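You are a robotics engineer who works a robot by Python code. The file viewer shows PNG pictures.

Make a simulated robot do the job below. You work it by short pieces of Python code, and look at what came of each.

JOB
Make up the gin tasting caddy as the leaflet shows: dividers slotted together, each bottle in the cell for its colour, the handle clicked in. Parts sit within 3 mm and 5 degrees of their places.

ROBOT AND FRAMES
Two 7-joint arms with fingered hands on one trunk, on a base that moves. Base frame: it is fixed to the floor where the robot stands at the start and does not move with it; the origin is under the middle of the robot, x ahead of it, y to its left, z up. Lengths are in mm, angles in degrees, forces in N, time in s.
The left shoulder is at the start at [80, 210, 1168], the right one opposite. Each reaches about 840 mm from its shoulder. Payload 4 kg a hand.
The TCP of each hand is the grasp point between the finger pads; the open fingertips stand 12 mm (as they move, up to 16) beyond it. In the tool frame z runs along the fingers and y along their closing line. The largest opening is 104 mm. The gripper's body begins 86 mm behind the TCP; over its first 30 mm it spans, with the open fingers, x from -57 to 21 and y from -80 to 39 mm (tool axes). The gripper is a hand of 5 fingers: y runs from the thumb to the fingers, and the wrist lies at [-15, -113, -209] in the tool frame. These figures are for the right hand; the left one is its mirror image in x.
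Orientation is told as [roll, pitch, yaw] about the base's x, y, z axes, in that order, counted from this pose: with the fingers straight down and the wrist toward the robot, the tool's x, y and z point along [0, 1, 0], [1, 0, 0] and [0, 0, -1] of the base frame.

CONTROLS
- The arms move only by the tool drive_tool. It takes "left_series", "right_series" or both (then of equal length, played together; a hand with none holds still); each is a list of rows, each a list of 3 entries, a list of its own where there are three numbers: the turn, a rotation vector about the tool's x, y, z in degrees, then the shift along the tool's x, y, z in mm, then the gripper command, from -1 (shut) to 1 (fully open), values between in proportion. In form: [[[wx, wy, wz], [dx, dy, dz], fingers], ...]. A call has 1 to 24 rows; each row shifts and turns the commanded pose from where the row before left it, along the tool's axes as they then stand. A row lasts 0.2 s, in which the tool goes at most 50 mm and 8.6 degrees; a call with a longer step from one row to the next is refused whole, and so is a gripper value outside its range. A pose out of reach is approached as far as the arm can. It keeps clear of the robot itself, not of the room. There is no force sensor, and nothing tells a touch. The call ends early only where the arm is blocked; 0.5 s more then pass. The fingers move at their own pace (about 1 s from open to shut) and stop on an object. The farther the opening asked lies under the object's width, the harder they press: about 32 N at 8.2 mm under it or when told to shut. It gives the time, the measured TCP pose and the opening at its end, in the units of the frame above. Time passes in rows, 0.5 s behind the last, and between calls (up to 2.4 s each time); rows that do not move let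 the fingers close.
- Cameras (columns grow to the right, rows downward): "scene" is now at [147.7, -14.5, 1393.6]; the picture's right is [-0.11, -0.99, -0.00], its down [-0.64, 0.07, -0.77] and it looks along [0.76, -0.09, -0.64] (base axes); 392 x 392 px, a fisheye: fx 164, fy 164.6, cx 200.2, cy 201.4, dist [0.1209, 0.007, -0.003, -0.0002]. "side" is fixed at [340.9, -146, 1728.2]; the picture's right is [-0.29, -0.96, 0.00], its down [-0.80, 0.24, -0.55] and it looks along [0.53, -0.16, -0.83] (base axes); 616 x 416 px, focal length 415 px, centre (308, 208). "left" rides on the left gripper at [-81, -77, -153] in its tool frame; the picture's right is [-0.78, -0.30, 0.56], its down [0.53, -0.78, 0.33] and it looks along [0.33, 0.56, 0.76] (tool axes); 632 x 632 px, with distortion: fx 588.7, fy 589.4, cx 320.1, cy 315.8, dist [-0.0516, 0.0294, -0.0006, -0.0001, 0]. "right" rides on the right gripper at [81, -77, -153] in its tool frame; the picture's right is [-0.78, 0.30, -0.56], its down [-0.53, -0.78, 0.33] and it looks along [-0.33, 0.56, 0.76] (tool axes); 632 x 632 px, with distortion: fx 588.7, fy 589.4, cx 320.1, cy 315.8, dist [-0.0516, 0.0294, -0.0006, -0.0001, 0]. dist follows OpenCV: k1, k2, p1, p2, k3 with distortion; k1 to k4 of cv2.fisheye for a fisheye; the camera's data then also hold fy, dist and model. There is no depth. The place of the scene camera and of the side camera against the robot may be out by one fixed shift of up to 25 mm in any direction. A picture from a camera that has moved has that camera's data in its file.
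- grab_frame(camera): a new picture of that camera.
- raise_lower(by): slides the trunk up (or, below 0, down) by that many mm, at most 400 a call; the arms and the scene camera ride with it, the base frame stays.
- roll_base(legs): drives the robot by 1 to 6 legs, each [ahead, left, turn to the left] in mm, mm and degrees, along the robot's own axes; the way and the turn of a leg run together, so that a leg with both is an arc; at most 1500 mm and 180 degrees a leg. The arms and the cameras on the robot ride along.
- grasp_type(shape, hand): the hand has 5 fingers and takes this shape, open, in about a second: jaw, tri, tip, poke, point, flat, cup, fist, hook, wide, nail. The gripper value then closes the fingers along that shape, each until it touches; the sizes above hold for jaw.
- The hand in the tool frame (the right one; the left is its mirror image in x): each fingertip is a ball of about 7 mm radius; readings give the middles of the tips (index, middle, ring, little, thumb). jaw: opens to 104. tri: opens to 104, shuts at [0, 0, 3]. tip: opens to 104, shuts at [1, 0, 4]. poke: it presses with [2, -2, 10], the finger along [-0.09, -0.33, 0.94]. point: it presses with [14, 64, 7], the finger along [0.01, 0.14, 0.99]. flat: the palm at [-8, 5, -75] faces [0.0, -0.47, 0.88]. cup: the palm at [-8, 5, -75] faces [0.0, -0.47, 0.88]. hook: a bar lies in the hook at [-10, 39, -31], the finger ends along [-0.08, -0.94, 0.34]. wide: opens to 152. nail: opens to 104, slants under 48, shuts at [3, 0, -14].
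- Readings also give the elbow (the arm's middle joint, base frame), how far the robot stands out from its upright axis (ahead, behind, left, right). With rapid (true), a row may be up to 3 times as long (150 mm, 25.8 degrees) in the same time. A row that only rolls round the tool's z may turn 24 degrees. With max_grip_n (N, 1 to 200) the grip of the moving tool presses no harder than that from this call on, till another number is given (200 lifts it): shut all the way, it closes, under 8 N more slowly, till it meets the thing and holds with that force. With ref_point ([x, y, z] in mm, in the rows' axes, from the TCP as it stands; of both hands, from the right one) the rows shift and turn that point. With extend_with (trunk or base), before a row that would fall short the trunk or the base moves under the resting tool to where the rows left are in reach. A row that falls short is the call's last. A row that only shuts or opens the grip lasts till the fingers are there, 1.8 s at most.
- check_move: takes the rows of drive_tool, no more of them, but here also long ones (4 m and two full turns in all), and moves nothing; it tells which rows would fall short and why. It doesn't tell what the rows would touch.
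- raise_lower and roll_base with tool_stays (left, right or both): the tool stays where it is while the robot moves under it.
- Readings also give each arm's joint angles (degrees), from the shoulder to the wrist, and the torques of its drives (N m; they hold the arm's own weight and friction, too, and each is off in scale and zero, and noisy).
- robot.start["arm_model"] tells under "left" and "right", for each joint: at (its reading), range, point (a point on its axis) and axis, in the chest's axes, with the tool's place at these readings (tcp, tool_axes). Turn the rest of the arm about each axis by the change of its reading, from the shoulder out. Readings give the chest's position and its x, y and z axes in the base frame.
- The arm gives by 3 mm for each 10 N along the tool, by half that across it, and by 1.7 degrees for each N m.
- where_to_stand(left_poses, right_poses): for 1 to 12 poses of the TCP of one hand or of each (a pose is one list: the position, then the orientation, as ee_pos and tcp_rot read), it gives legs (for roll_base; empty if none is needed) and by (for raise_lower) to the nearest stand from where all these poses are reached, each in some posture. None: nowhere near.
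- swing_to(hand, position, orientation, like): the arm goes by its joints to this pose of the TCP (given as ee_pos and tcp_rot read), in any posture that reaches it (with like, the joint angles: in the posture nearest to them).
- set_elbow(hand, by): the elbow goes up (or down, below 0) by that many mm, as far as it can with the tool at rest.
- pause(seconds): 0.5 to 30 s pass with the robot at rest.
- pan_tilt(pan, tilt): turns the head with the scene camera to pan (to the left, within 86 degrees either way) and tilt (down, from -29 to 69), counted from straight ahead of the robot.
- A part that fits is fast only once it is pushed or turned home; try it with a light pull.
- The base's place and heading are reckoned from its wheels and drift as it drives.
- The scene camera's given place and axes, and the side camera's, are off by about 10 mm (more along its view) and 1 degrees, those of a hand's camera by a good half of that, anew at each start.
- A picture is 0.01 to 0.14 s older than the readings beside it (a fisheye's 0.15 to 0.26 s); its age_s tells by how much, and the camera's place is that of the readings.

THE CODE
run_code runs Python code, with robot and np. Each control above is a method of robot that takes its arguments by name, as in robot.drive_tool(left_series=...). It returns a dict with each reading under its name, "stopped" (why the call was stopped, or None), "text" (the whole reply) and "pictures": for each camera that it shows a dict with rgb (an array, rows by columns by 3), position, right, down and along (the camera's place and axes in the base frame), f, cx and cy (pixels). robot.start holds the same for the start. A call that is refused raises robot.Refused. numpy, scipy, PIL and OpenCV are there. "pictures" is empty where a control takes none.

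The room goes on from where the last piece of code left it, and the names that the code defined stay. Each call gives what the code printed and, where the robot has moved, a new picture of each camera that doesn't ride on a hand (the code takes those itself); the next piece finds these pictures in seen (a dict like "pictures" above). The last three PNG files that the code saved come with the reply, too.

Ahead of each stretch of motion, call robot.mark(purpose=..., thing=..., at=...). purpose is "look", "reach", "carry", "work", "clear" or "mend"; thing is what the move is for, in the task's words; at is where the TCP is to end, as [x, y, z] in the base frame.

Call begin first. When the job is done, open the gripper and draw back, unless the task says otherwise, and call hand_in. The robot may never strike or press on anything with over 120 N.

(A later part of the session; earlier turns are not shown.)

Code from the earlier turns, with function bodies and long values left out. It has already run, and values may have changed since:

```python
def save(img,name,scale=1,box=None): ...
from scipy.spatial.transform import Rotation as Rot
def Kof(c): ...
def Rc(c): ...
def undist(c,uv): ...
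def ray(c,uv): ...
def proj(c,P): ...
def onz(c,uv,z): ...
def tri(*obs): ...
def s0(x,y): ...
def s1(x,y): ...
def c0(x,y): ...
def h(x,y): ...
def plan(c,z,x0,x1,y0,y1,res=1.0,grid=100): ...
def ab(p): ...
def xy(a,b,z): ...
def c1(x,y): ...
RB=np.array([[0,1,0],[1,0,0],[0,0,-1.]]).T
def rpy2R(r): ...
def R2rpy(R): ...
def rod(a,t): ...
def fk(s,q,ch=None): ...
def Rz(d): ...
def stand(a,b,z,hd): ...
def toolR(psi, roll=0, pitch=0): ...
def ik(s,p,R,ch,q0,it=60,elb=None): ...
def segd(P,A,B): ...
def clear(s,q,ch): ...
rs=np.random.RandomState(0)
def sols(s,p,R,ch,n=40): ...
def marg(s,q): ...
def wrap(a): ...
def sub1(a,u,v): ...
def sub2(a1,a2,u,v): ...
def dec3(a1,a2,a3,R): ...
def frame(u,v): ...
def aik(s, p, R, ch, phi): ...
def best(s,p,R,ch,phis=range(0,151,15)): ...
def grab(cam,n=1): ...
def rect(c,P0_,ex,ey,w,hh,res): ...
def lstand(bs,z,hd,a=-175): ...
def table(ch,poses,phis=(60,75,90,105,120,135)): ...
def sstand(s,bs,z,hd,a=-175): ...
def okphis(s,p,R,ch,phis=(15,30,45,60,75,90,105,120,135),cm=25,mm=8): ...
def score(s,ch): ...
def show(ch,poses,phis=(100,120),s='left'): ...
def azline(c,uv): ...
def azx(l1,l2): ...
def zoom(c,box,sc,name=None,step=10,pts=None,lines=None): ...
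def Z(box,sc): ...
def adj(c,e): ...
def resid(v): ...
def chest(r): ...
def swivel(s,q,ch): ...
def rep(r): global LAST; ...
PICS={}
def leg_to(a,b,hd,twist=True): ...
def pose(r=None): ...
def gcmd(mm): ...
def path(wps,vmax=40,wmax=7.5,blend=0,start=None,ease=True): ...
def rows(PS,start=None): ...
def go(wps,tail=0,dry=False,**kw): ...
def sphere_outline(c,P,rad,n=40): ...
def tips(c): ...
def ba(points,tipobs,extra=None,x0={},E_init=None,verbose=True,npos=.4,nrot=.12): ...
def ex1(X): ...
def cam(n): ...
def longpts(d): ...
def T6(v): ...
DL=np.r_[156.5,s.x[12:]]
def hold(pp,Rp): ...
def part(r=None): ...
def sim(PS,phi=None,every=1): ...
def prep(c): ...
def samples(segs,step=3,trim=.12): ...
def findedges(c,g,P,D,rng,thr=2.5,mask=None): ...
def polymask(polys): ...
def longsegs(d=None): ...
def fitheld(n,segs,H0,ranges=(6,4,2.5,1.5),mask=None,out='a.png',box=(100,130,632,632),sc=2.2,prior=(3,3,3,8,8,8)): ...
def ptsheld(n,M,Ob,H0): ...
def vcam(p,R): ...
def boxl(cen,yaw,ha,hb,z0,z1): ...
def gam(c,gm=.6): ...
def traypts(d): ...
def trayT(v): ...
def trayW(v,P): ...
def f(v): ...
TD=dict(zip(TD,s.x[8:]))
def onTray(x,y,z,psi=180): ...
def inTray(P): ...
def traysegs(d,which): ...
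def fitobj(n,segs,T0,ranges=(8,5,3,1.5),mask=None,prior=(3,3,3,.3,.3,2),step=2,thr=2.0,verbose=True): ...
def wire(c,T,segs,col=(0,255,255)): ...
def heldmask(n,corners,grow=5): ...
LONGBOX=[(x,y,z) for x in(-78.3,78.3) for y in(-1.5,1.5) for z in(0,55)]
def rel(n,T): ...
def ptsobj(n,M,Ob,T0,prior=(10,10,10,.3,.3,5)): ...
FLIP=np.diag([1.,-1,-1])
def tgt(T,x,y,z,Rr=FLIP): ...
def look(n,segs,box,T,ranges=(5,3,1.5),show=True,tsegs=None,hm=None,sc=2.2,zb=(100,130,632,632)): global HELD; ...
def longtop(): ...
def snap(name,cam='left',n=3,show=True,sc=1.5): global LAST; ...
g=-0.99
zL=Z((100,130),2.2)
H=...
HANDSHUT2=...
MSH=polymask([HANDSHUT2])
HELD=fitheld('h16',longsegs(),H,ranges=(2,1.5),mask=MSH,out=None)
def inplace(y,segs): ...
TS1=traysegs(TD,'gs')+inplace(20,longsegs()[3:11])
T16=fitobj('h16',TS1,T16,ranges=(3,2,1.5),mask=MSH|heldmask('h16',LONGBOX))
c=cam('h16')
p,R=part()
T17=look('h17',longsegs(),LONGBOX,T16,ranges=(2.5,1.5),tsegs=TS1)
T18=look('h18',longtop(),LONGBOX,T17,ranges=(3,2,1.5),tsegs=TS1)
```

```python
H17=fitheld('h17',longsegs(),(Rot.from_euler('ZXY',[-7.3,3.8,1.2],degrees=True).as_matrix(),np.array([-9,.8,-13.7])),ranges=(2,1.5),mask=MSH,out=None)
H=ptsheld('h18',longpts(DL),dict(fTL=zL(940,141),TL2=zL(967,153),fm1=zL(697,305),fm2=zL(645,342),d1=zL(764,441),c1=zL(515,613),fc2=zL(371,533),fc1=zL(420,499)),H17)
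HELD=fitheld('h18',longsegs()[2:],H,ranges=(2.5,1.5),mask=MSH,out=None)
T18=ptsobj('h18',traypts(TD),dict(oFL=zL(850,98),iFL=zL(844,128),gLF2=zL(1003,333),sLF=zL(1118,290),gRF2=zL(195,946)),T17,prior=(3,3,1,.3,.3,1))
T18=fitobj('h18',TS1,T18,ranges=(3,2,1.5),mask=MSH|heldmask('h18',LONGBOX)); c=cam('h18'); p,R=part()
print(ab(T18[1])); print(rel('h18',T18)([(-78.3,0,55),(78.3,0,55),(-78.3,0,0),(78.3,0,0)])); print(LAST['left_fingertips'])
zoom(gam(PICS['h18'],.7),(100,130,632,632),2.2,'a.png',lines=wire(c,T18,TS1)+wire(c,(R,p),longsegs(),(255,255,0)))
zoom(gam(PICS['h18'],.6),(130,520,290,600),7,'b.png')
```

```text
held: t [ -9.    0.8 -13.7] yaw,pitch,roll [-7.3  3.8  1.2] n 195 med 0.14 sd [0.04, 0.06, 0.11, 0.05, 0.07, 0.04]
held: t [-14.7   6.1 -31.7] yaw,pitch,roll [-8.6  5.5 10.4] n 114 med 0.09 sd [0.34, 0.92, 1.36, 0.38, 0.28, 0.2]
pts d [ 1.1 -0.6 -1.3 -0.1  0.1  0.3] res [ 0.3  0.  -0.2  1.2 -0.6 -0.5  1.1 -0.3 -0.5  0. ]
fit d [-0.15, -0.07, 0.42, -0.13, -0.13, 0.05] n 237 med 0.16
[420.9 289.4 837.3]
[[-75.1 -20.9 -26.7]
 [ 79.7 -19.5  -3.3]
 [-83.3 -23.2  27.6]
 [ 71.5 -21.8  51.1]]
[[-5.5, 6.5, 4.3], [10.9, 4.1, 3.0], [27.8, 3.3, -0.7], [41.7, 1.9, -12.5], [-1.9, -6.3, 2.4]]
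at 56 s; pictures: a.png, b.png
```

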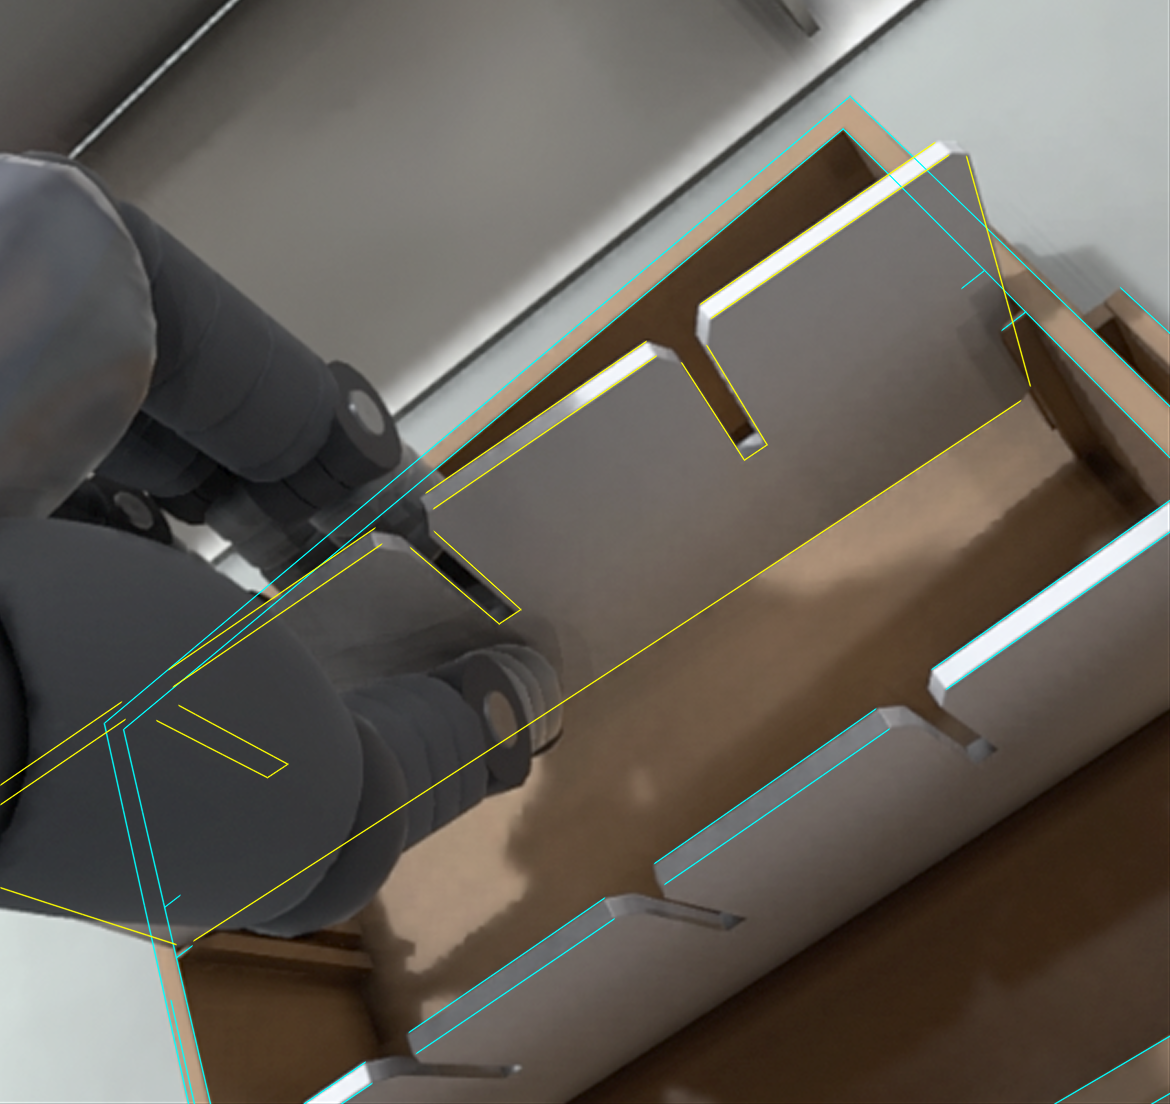

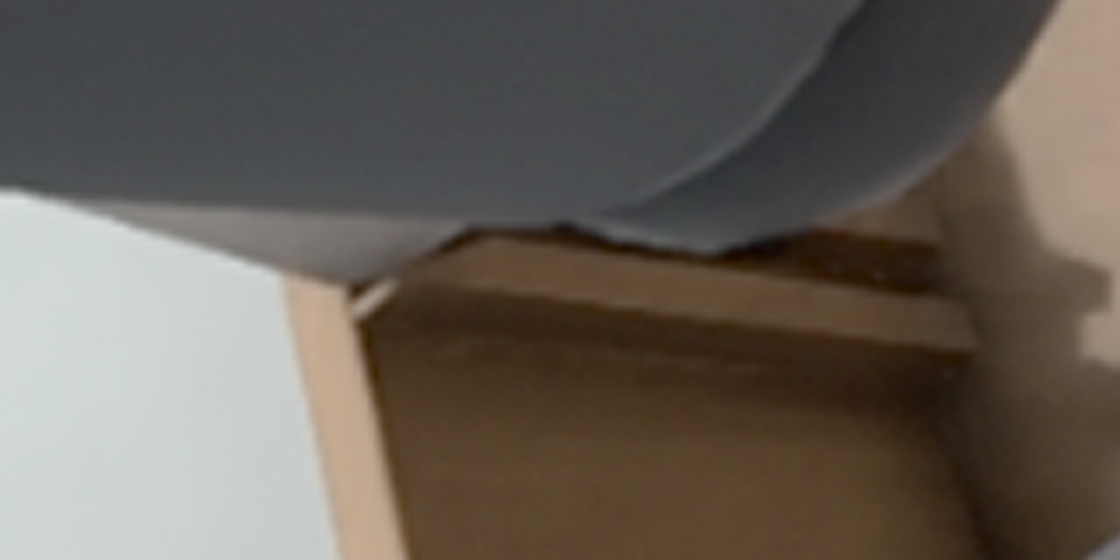

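```python
robot.mark(purpose='mend',thing='the second long divider',at=list(map(float,xy(401,299,856))))
p,R=pose()
r=go([(p+[0,0,11],R,g,6)],ease=False)
ENDS=[(-78.3,0,55),(78.3,0,55),(-78.3,0,0),(78.3,0,0)]
T19=look('h19',longsegs()[2:],LONGBOX,T18,ranges=(4,2.5,1.5),tsegs=TS1); print(rel('h19',T19)(ENDS)); print(LAST['left_joint torques'])
```

```text
t 56.7 stopped: None | tcp [691.2 -21.3 846.4] ab [401.8 298.5 846.4] rot [-0.7, -3.8, -156.2] open 0.0
   q [  73.8   83.9 -124.6   52.   -62.5   99.2   13.8] phi 119 {'up': 96, 'fore': 94, 'hand': 150, 'cam': 207} chest [-166.7  466.5 1226.7] base [271.4, -443.1, -16.3]
   rows 2 err [ 0.5  0.6 -9.1] [-0.3 -0.2 -0. ]
held: t [-14.6   6.3 -30.5] yaw,pitch,roll [-8.8  5.2 10.4] n 112 med 0.09 sd [0.33, 0.88, 1.31, 0.35, 0.27, 0.19]
fit d [-0.6, -0.01, 0.27, 0.06, -0.17, 0.05] n 243 med 0.18
tray [420.8 288.8 837.6] [-0.4 -0.3  2.5]
[[-74.9 -21.4 -27.2]
 [ 79.9 -19.5  -3.3]
 [-83.2 -23.4  27.1]
 [ 71.5 -21.5  51. ]]
[-0.16, 13.18, 2.01, -0.15, 0.42, 0.21, 0.05]
at 57 s; pictures: scene, side, a.png
```

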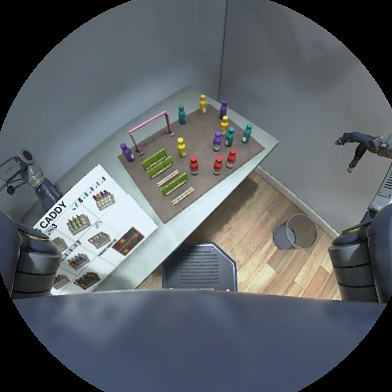

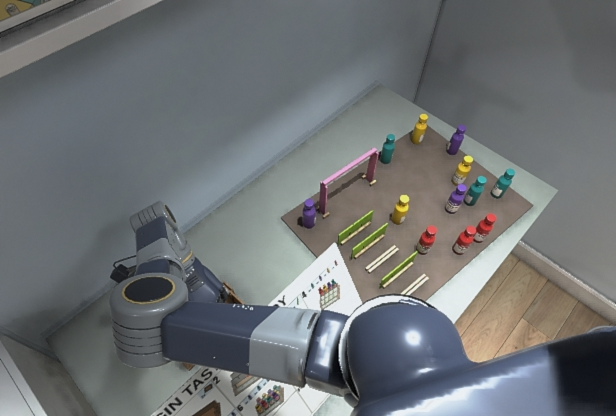

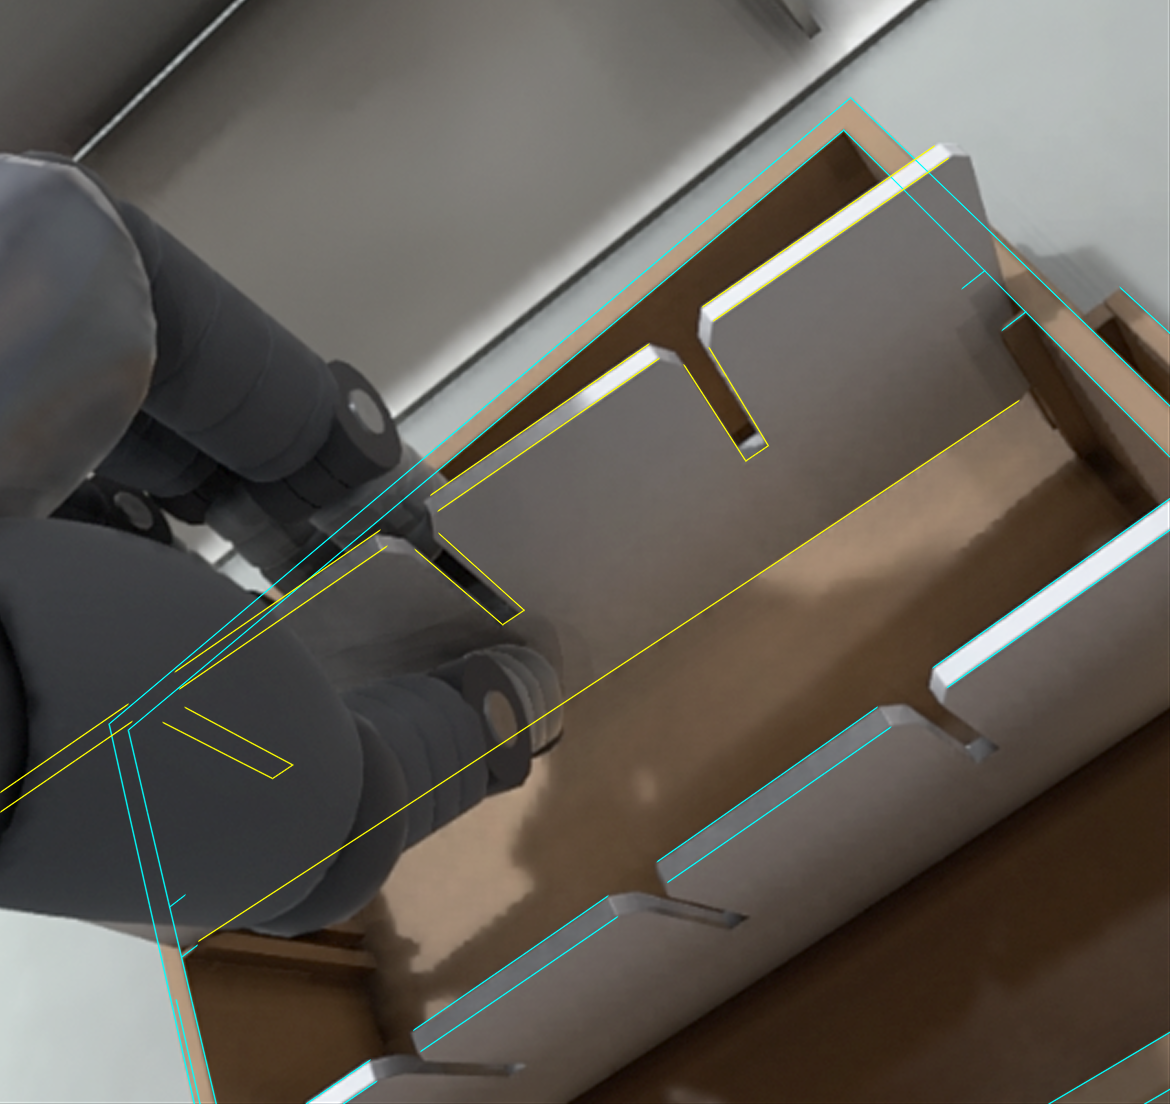

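```python
def about(T,cpt,rv,shift=(0,0,0),k=1.):
    p,R=pose(); C=T[1]+T[0]@np.array(cpt,float); Q=Rot.from_rotvec(np.radians(k*(T[0]@np.array(rv,float)))).as_matrix()
    return C+Q@(p-C)+k*(T[0]@np.array(shift,float)),Q@R
W=[about(T19,(79,-20,-2),(0,7.6,0),(-.3,0,2),k)+(g,4) for k in (.5,1)]
r=go(W,ease=False,wmax=2,tail=1)
T20=look('h20',longsegs()[2:],LONGBOX,T19,ranges=(8,5,2.5,1.5),tsegs=TS1); print(rel('h20',T20)(ENDS)); print(LAST['left_joint torques'])
```

```text
t 58.3 stopped: None | tcp [691.6 -20.7 854.8] ab [402.5 298.2 854.8] rot [-8.0, -4.8, -155.6] open 0.0
   q [  70.5   85.1 -126.3   52.5  -63.6  100.7   20. ] phi 121 {'up': 102, 'fore': 103, 'hand': 148, 'cam': 205} chest [-166.5  467.8 1226.3] base [271.4, -443.1, -16.4]
   rows 5 err [ 0.1  1.9 -2.1] [-0.2 -0.2  0.1]
held: t [-14.1   8.9 -25.2] yaw,pitch,roll [-8.9  6.  11.4] n 122 med 0.08 sd [0.38, 1.0, 1.51, 0.4, 0.3, 0.23]
fit d [-0.03, -0.11, 0.26, -0.02, -0.04, 0.02] n 164 med 0.28
tray [420.7 288.8 837.9] [-0.4 -0.4  2.5]
[[-78.1 -22.8 -13.4]
 [ 78.3 -21.   -6.9]
 [-80.4 -25.6  41.5]
 [ 76.  -23.8  48. ]]
[-0.24, 14.59, 2.37, -1.12, 0.13, 0.84, 0.09]
at 58 s; pictures: scene, side, a.png
```

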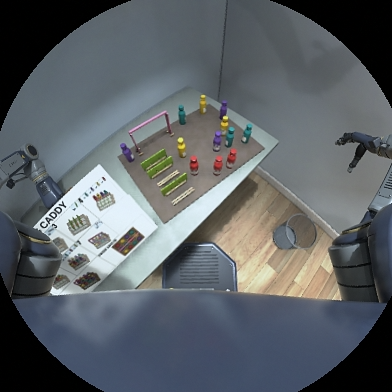

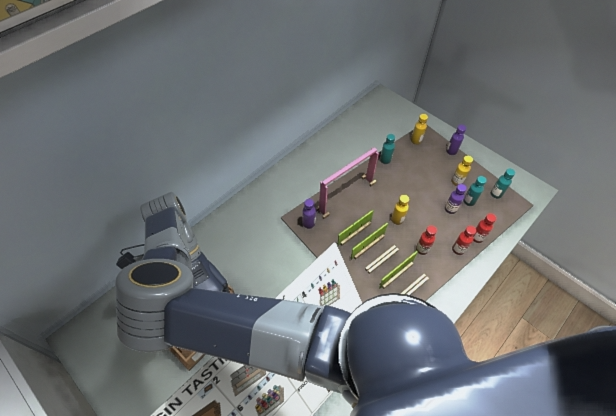

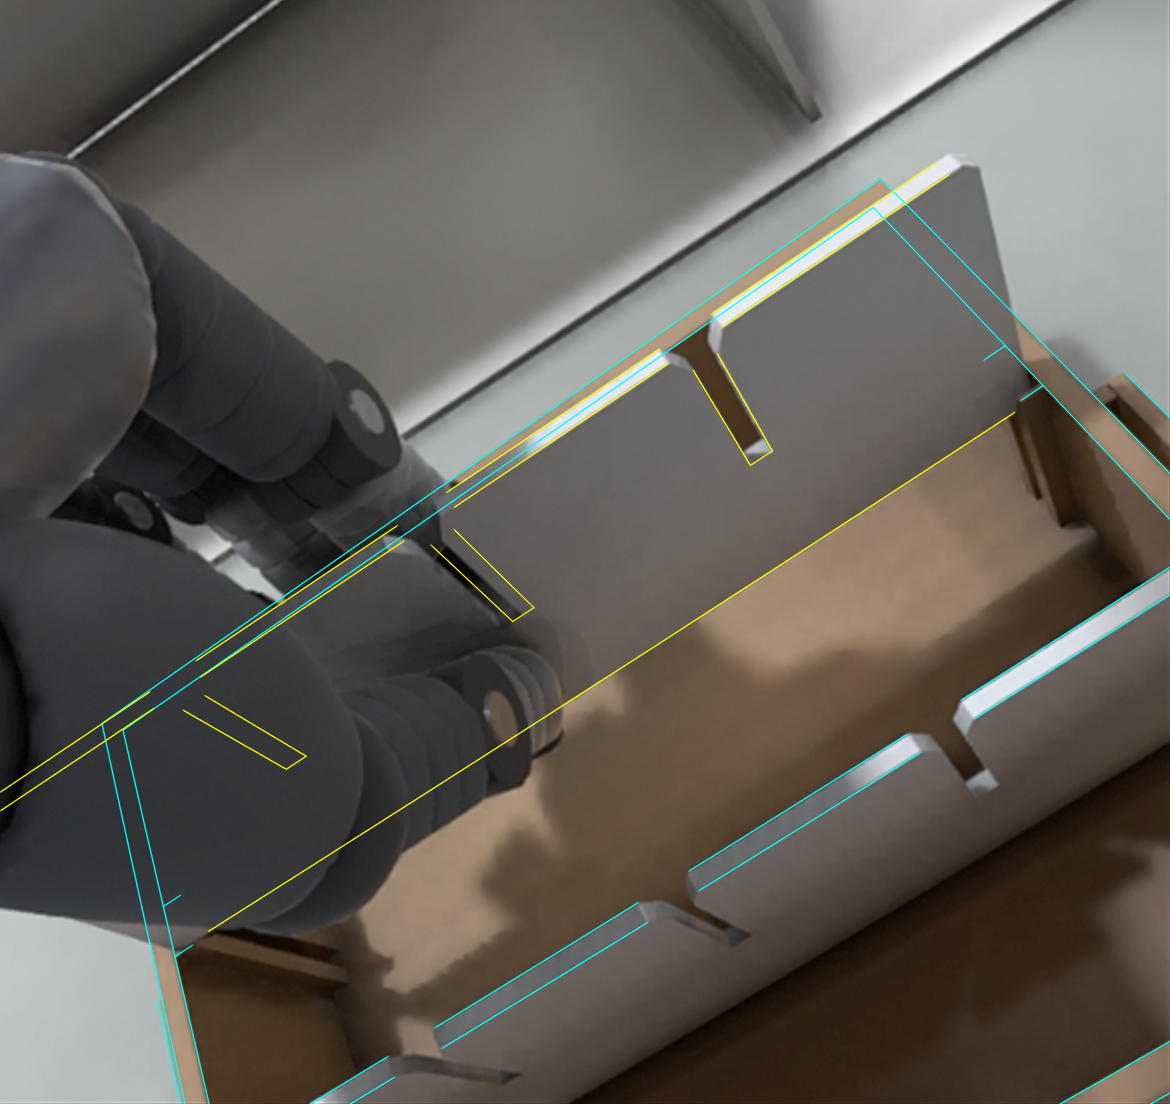

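```python
H=ptsheld('h20',longpts(DL),dict(fTL=zL(948,153),TL2=zL(979,167),fm1=zL(709,318),fm2=zL(658,351),d1=zL(770,450),fc2=zL(384,537),BR1=zL(178,950)),(HELD[0],np.array([-15,5,-34.])))
SG=longsegs()[2:]+[((-78.25,-1.36,2),(-78.25,-1.36,38)),((78.25,-1.36,25),(78.25,-1.36,51))]
HANDSHUT3=[(0,232),(70,192),(150,202),(170,225),(255,285),(292,305),(292,330),(305,352),(300,400),(362,415),(362,470),(340,498),(285,532),(235,557),(170,549),(100,543),(60,543),(30,632),(0,632)]
HELD=fitheld('h20',SG,H,ranges=(2.5,1.5),mask=polymask([HANDSHUT3]),out=None,prior=(1,1,1,2,2,2)); print(rel('h20',T20)(ENDS))
c=cam('h20'); p,R=part(); zoom(gam(PICS['h20'],.7),(100,130,632,632),2.2,'a.png',lines=wire(c,(R,p),longsegs(),(255,255,0)))
zoom(gam(PICS['h20'],.6),(130,520,290,600),7,'b.png')
```

```text
held: t [-15.4   4.4 -32. ] yaw,pitch,roll [-8.5  4.3 11.2] n 165 med 0.18 sd [0.05, 0.06, 0.1, 0.05, 0.08, 0.04]
[[-77.9 -19.4  -6.8]
 [ 78.6 -17.8  -0.5]
 [-80.1 -20.5  48.1]
 [ 76.4 -18.8  54.4]]
at 58 s; pictures: a.png, b.png
```

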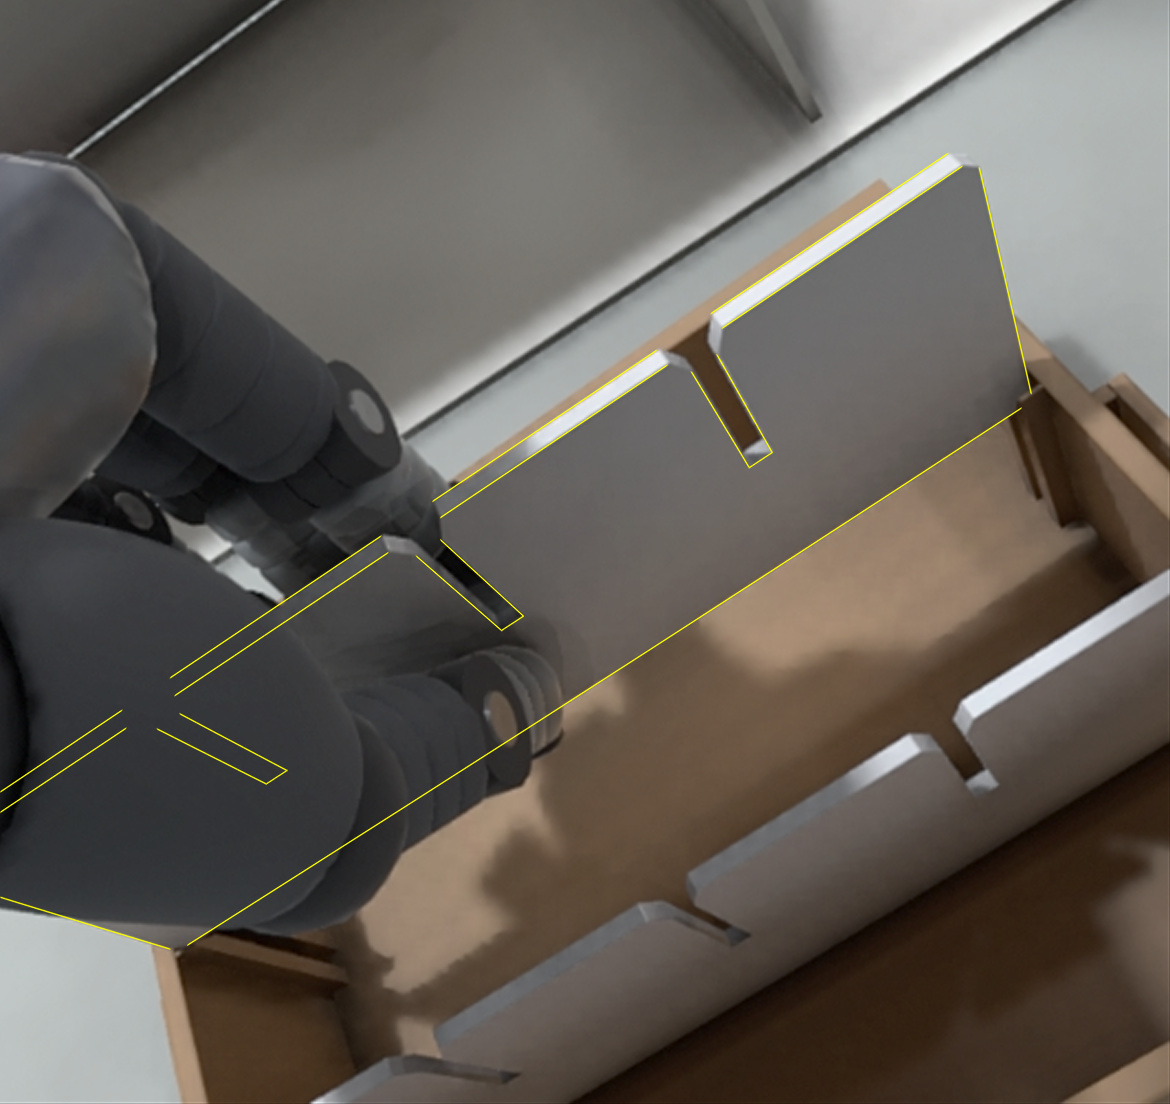

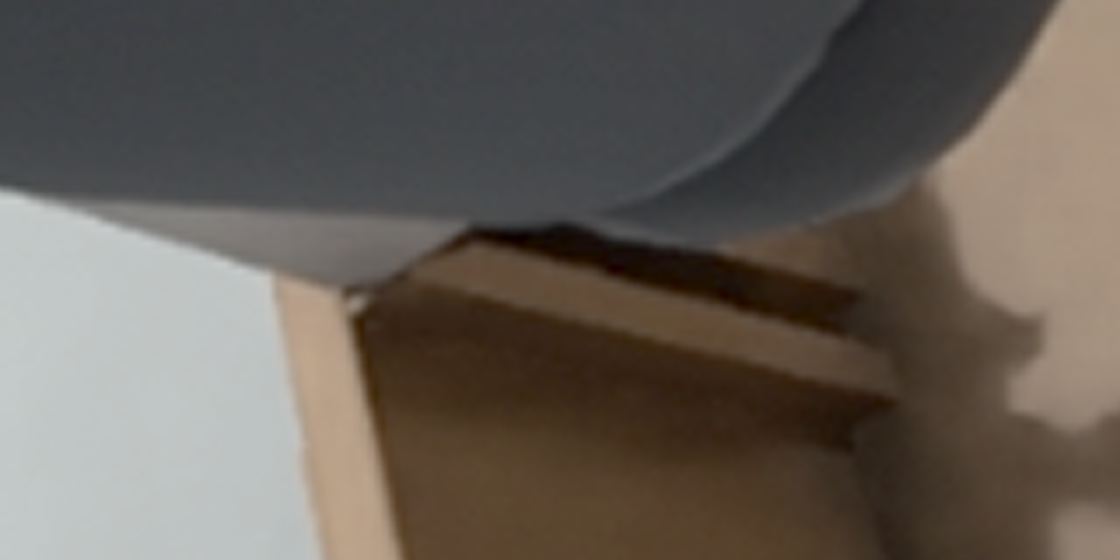

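```python
def roty(d): return rod([0,1.,0],np.radians(d))
r=go([tgt(T20,-.6,-20.2,55-1.0,roty(-1.2)@FLIP)+(g,2.5)],ease=False,wmax=1.5,tail=2)
MS3=polymask([HANDSHUT3])
T21=look('h21',SG,LONGBOX,T20,ranges=(4,2.5,1.5),tsegs=TS1,hm=MS3); print(rel('h21',T21)(ENDS)); print(LAST['left_joint torques'])
zoom(gam(PICS['h21'],.6),(130,520,290,600),7,'b.png')
```

```text
t 59.1 stopped: None | tcp [690.7 -22.1 856.4] ab [401.  299.  856.4] rot [-9.3, -6.3, -156.2] open 0.0
   q [  69.2   84.8 -126.8   51.5  -63.6  102.2   20.2] phi 122 {'up': 101, 'fore': 104, 'hand': 148, 'cam': 207} chest [-166.3  467.9 1226.3] base [271.4, -443.1, -16.4]
   rows 4 err [ 0.2  0.2 -1.3] [ 0.2  0.4 -0.1]
held: t [-15.4   4.5 -30.3] yaw,pitch,roll [-9.8  3.9 11.8] n 137 med 0.15 sd [0.06, 0.09, 0.14, 0.06, 0.09, 0.05]
fit d [0.38, 0.86, -0.86, -0.0, -0.02, -0.04] n 147 med 0.26
tray [421.6 289.1 837. ] [-0.4 -0.4  2.5]
[[-77.8 -22.8  -5.4]
 [ 78.7 -19.   -2. ]
 [-79.  -22.5  49.6]
 [ 77.5 -18.7  53. ]]
[-0.07, 14.48, 2.32, -0.47, 0.26, 1.13, 0.08]
at 59 s; pictures: scene, side, a.png, b.png
```

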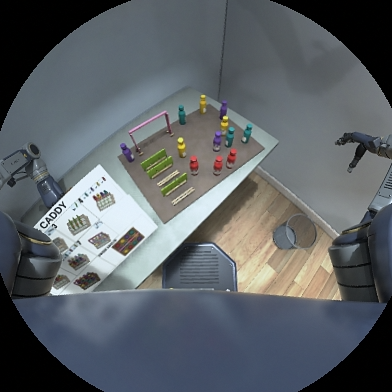

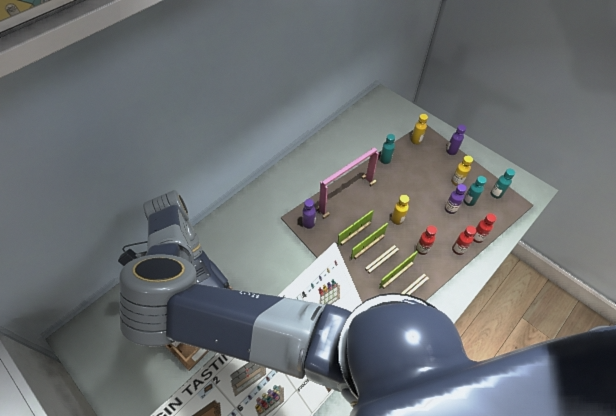

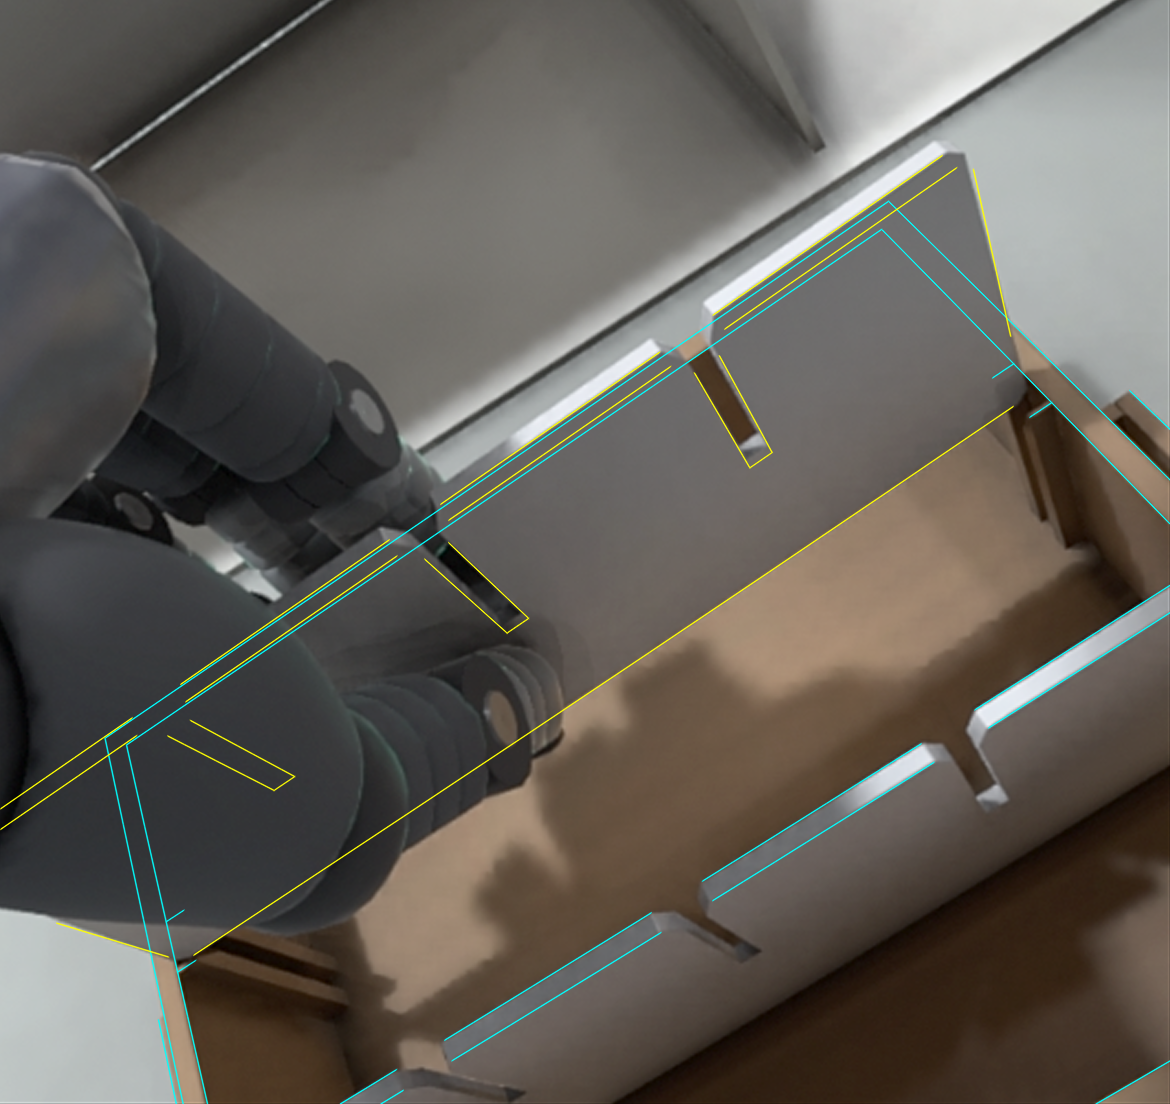

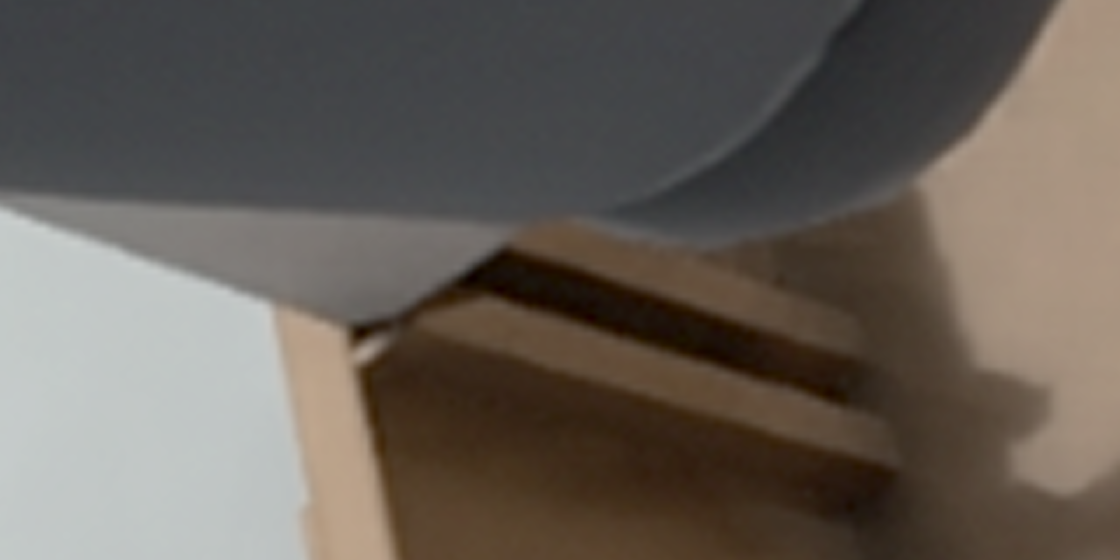

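```python
H=ptsheld('h21',longpts(DL),dict(fTL=zL(937,142),TL2=zL(966,155),fm1=zL(703,304),fm2=zL(651,340),d1=zL(765,444),fc2=zL(383,530),BR1=zL(176,959),BL1=zL(1029,388)),(HELD[0],np.array([-15.4,4.4,-32.])))
HELD=fitheld('h21',SG,H,ranges=(2,1.5),mask=MS3,out=None,prior=(1,1,1,2,2,2))
T21=fitobj('h21',TS1,T20,ranges=(3,2,1.5),mask=MS3|heldmask('h21',LONGBOX)); print(rel('h21',T21)(ENDS))
c=cam('h21'); p,R=part(); zoom(gam(PICS['h21'],.7),(100,130,632,632),2.2,'a.png',lines=wire(c,T21,TS1)+wire(c,(R,p),longsegs(),(255,255,0)))
zoom(gam(PICS['h21'],.6),(520,260,632,390),8,'b.png')
```

```text
held: t [-15.5   6.1 -31.5] yaw,pitch,roll [-10.2   6.3  11.7] n 170 med 0.16 sd [0.04, 0.08, 0.11, 0.06, 0.07, 0.05]
fit d [0.37, 0.84, -0.93, 0.01, -0.01, -0.04] n 146 med 0.27
[[-78.  -21.9  -3.8]
 [ 78.5 -18.2  -0.6]
 [-79.1 -23.9  51.2]
 [ 77.4 -20.2  54.4]]
at 59 s; pictures: a.png, b.png
```

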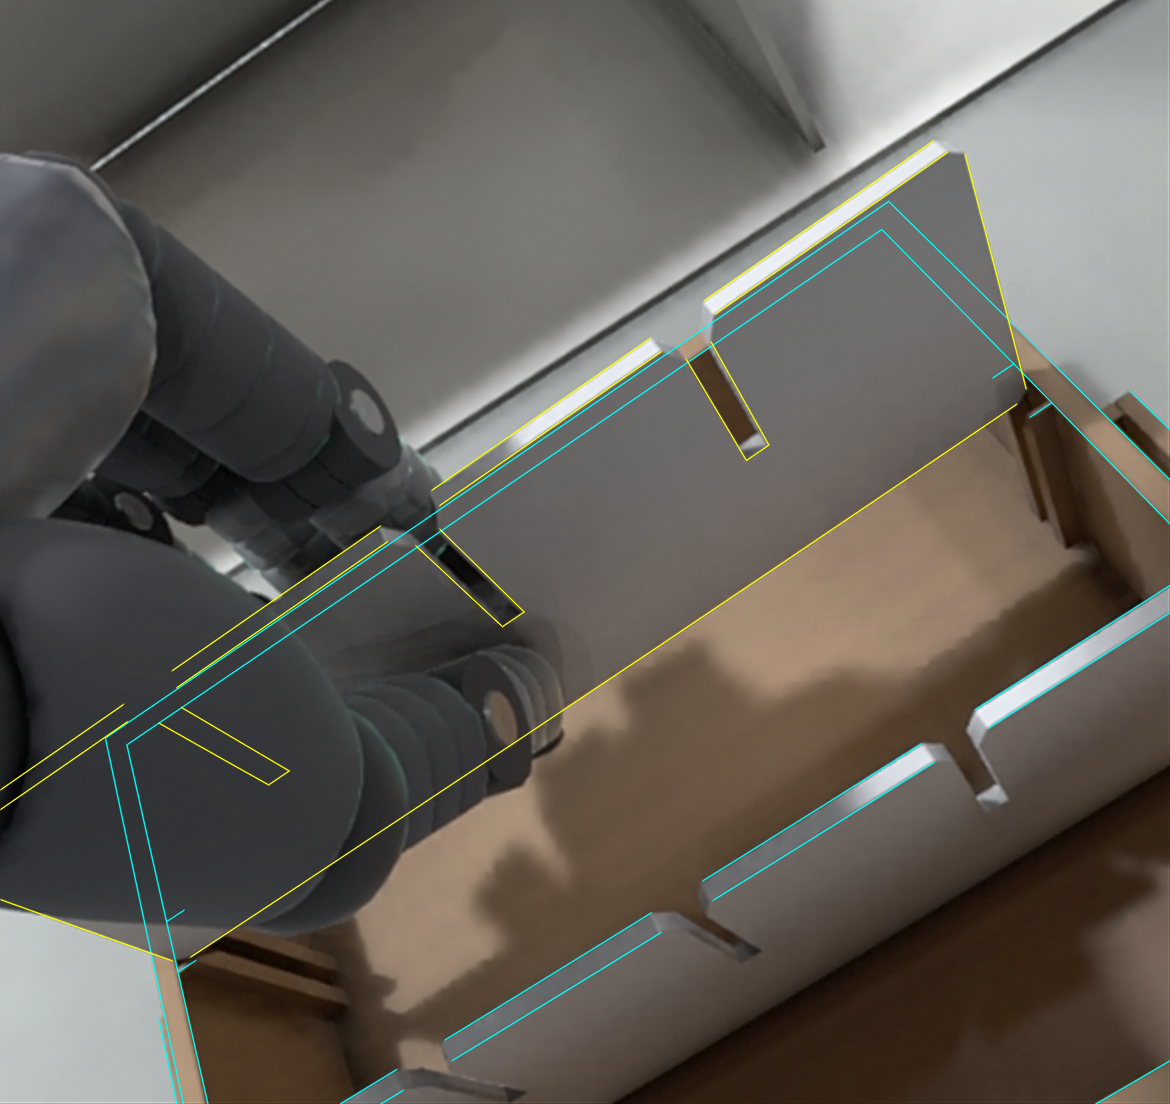

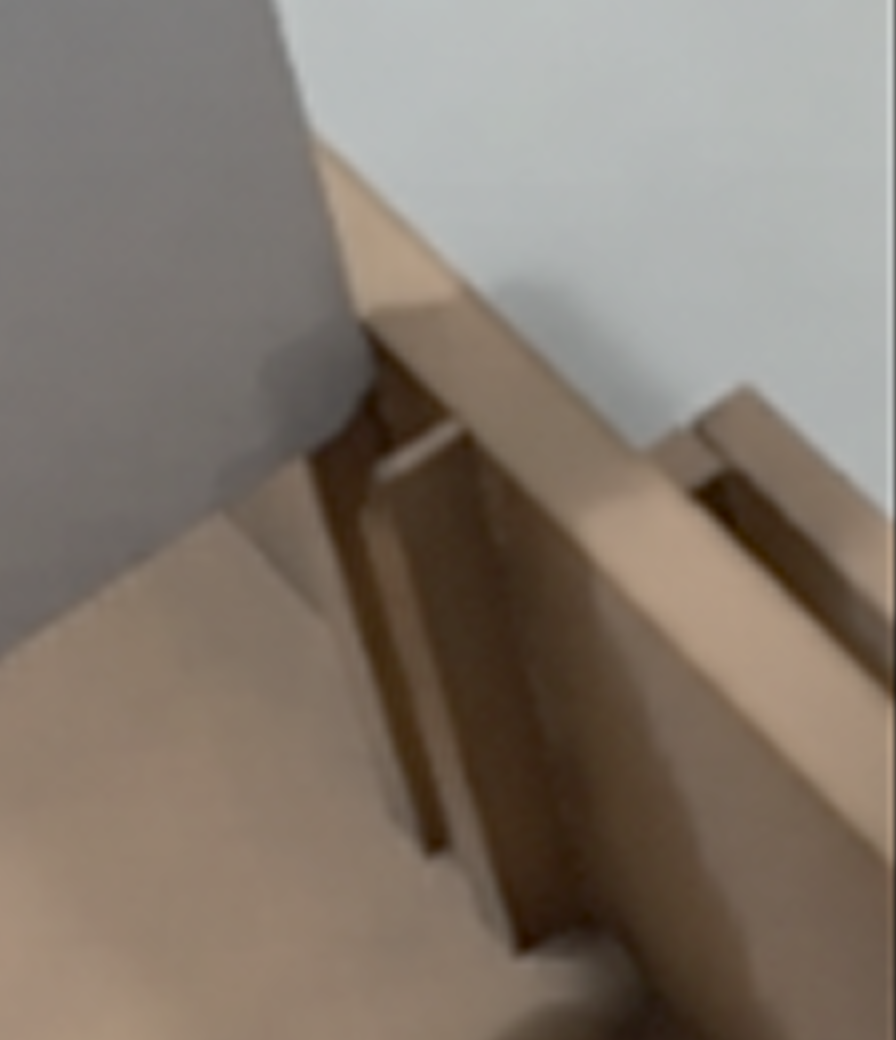

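```python
def look(n,segs,box,T,ranges=(5,3,1.5),show=True,tsegs=None,hm=None,sc=2.2,zb=(100,130,632,632),tries=9):
    global HELD
    snap(n,show=False); hm=MSH if hm is None else hm
    HELD=bestheld(n,segs,HELD,hm,tries)
    T=fitobj(n,tsegs or traysegs(TD,'s'),T,ranges=(4,3,1.5),mask=hm|heldmask(n,box)); c=cam(n)
    print('tray',ab(T[1]),np.round(R2rpy(T[0]@RB)+[0,0,61],2)); p,R=part(PICS[n]['read'])
    if show: zoom(gam(PICS[n],.7),zb,sc,'a.png',lines=wire(c,T,tsegs or traysegs(TD,'gs'))+wire(c,(R,p),segs,(255,255,0)))
    return T
import io,contextlib
def heldscore(n,segs,H,mask):
    c=cam(n); p,R=pose(PICS[n]['read']); P,D,I=samples(segs,2); Wp=(P@H[0].T+H[1])@R.T+p
    m,nn,ok=findedges(c,prep(PICS[n]),Wp,D@(R@H[0]).T,1.5,mask=mask); d=np.abs(((proj(c,Wp)-m)*nn).sum(1)); return np.exp(-.5*(d[ok]/.5)**2).sum()
def bestheld(n,segs,H0,mask,tries=9,sr=(1.2,1.5,1.2),stt=.8):
    res=[]
    for i in range(tries):
        H=H0 if i==0 else (H0[0]@Rot.from_rotvec(np.radians(rs.randn(3)*np.array(sr))).as_matrix(),H0[1]+rs.randn(3)*stt)
        with contextlib.redirect_stdout(io.StringIO()) as b:
            try: H=fitheld(n,segs,H,ranges=(6,4,2.5,1.5) if i%2 else (3,2,1.5),mask=mask,out=None)
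            except Exception: continue
        res.append((heldscore(n,segs,H,mask),H,b.getvalue()))
    res.sort(key=lambda x:-x[0]); print([round(x[0]) for x in res],res[0][2].strip()); return res[0][1]
r=go([tgt(T21,-1.9,-20.2,55-1.3,roty(-2.6)@FLIP)+(g,2.5)],ease=False,wmax=1.5,tail=2)
T22=look('h22',SG,LONGBOX,T21,tsegs=TS1,hm=MS3); print(rel('h22',T22)(ENDS)); print(LAST['left_joint torques'])
zoom(gam(PICS['h22'],.6),(130,520,290,600),7,'b.png')
```

```text
t 60.0 stopped: None | tcp [691.9 -22.7 857.3] ab [401.8 300.1 857.3] rot [-7.2, -8.1, -157.8] open 0.0
   q [  68.5   84.2 -126.6   49.3  -63.3  104.3   16.5] phi 122 {'up': 98, 'fore': 103, 'hand': 149, 'cam': 215} chest [-166.3  467.9 1226.3] base [271.4, -443.1, -16.4]
   rows 4 err [ 0.5 -0.9  0.3] [-0.3 -0.1  0. ]
   camera reading differs by [-1.6  1.   1.8]
[146, 146, 141, 141, 141, 135, 133, 115, 98] held: t [-15.5   6.2 -31.6] yaw,pitch,roll [-11.1   6.   11.7] n 167 med 0.13 sd [0.05, 0.08, 0.11, 0.06, 0.08, 0.05]
fit d [-0.73, -0.22, 0.75, 0.01, -0.03, 0.09] n 146 med 0.24
tray [421.3 288.4 837.7] [-0.4 -0.4  2.6]
[[-76.7 -21.6  -4.5]
 [ 79.8 -19.6   3. ]
 [-79.3 -21.4  50.4]
 [ 77.1 -19.4  58. ]]
[-0.02, 14.73, 1.94, -0.66, 0.23, 1.13, 0.15]
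at 60 s; pictures: scene, side, a.png, b.png
```

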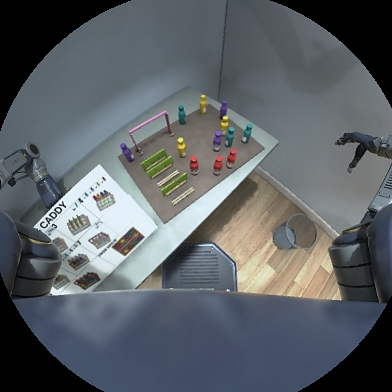

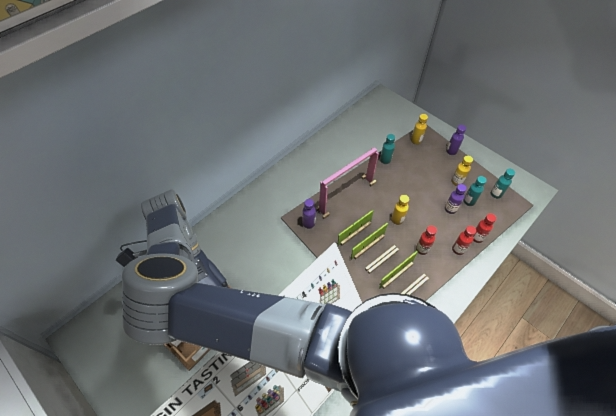

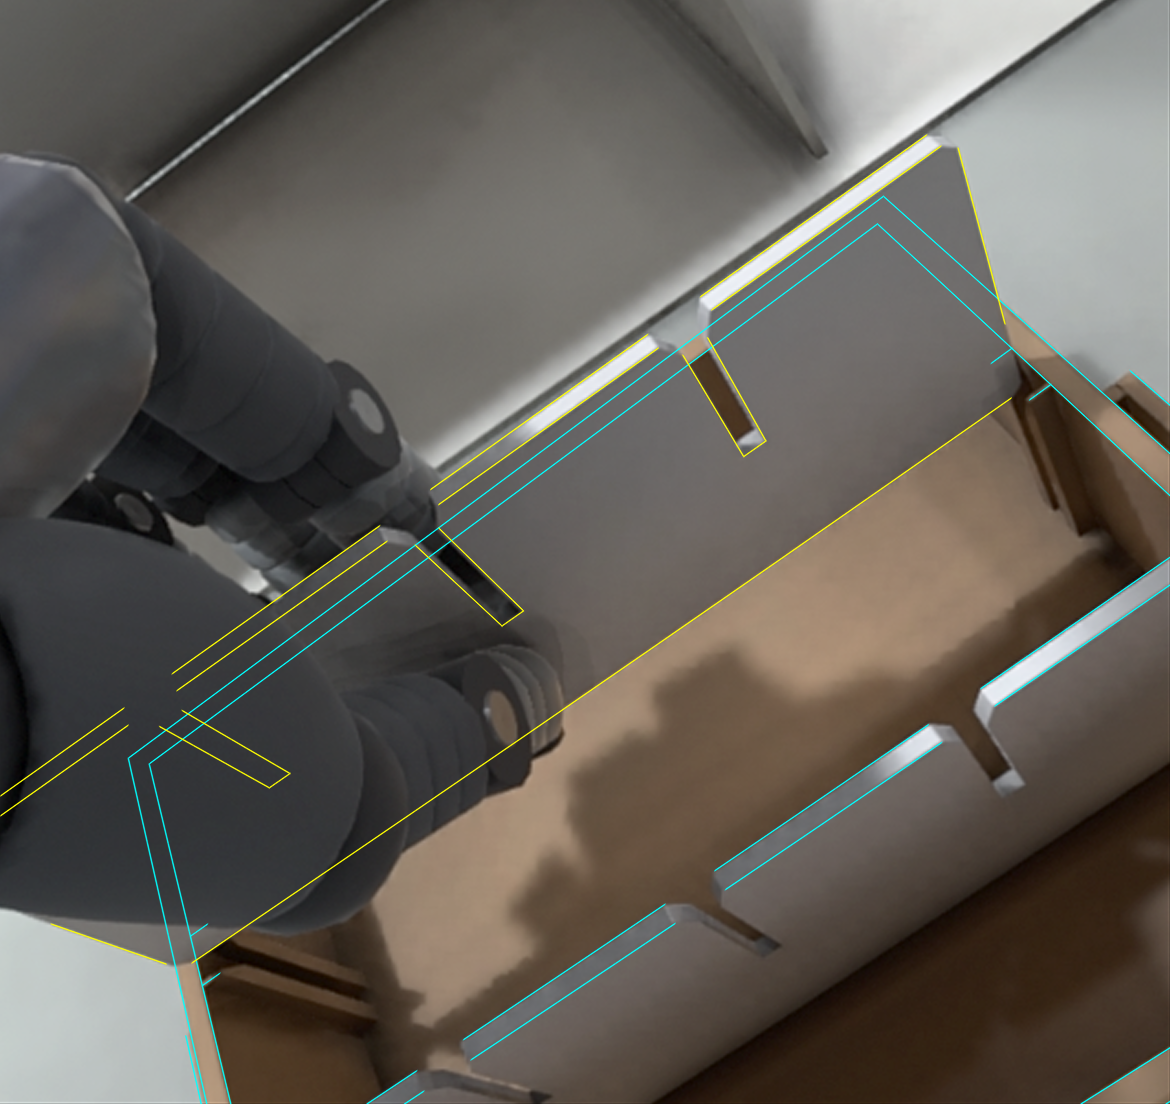

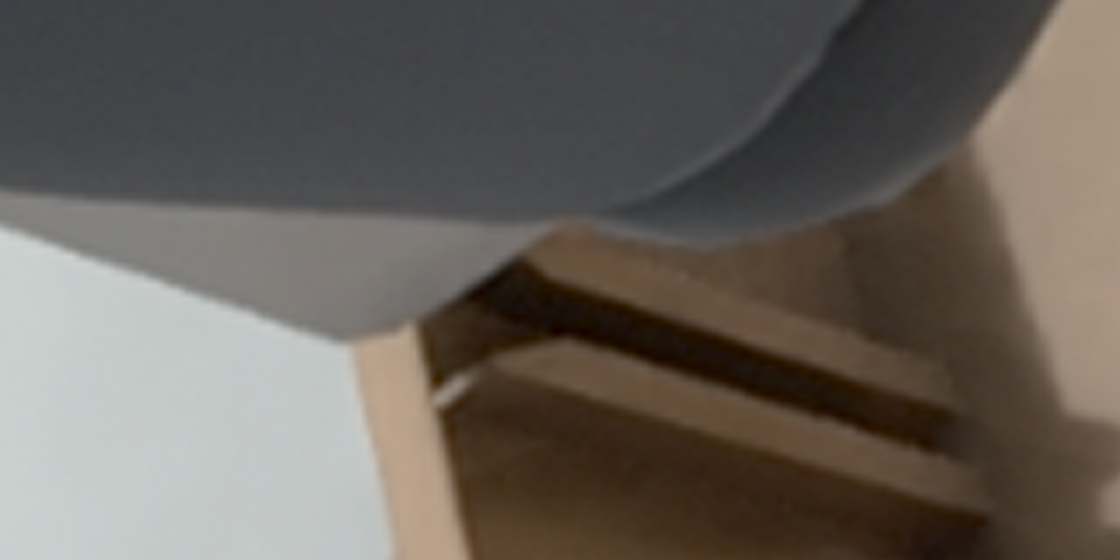

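```python
def tgtb(T,x,y,z,tilt=0,yaw=0,H=55,base=FLIP):
    Rr=Rz(yaw)@roty(tilt)@base; top=np.array([x,y,z],float)-Rr@np.array([0,0,H]); return tgt(T,*top,Rr)
r=go([tgtb(T22,-1.5,-20.2,-1.2,-2.6,-.3)+(g,1.8),tgtb(T22,-1.3,-20.2,-7,-1.0,-.3)+(g,2.2)],ease=False,wmax=1.5,tail=1)
T23=look('h23',SG,LONGBOX,T22,tsegs=TS1,hm=MS3); print(rel('h23',T23)(ENDS)); print(LAST['left_joint torques'])
zoom(gam(PICS['h23'],.6),(130,520,290,600),7,'b.png')
```

```text
t 61.7 stopped: None | tcp [689.2 -21.5 852.3] ab [400.  297.8 852.3] rot [-9.2, -8.0, -158.4] open 0.0
   q [  67.7   83.6 -127.5   49.4  -64.5  103.4   17.6] phi 122 {'up': 96, 'fore': 100, 'hand': 152, 'cam': 214} chest [-166.4  468.3 1226.3] base [271.4, -443.1, -16.4]
   rows 6 err [-0.8 -1.2  0.7] [ 0.3 -0.1  0.2]
[144, 144, 136, 136, 131, 112, 109, 58, 53] held: t [-14.6   6.6 -31.9] yaw,pitch,roll [-11.3   6.9  10.8] n 170 med 0.18 sd [0.05, 0.08, 0.11, 0.06, 0.08, 0.05]
fit d [-0.22, -0.18, 0.22, 0.0, -0.01, 0.0] n 138 med 0.21
tray [421.1 288.2 837.9] [-0.4 -0.4  2.6]
[[-78.9 -20.8  -6.7]
 [ 77.7 -20.8  -7.3]
 [-78.7 -21.8  48.3]
 [ 77.9 -21.9  47.7]]
[0.09, 13.97, 1.59, -1.25, -0.13, 1.27, 0.08]
at 62 s; pictures: scene, side, a.png, b.png
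```

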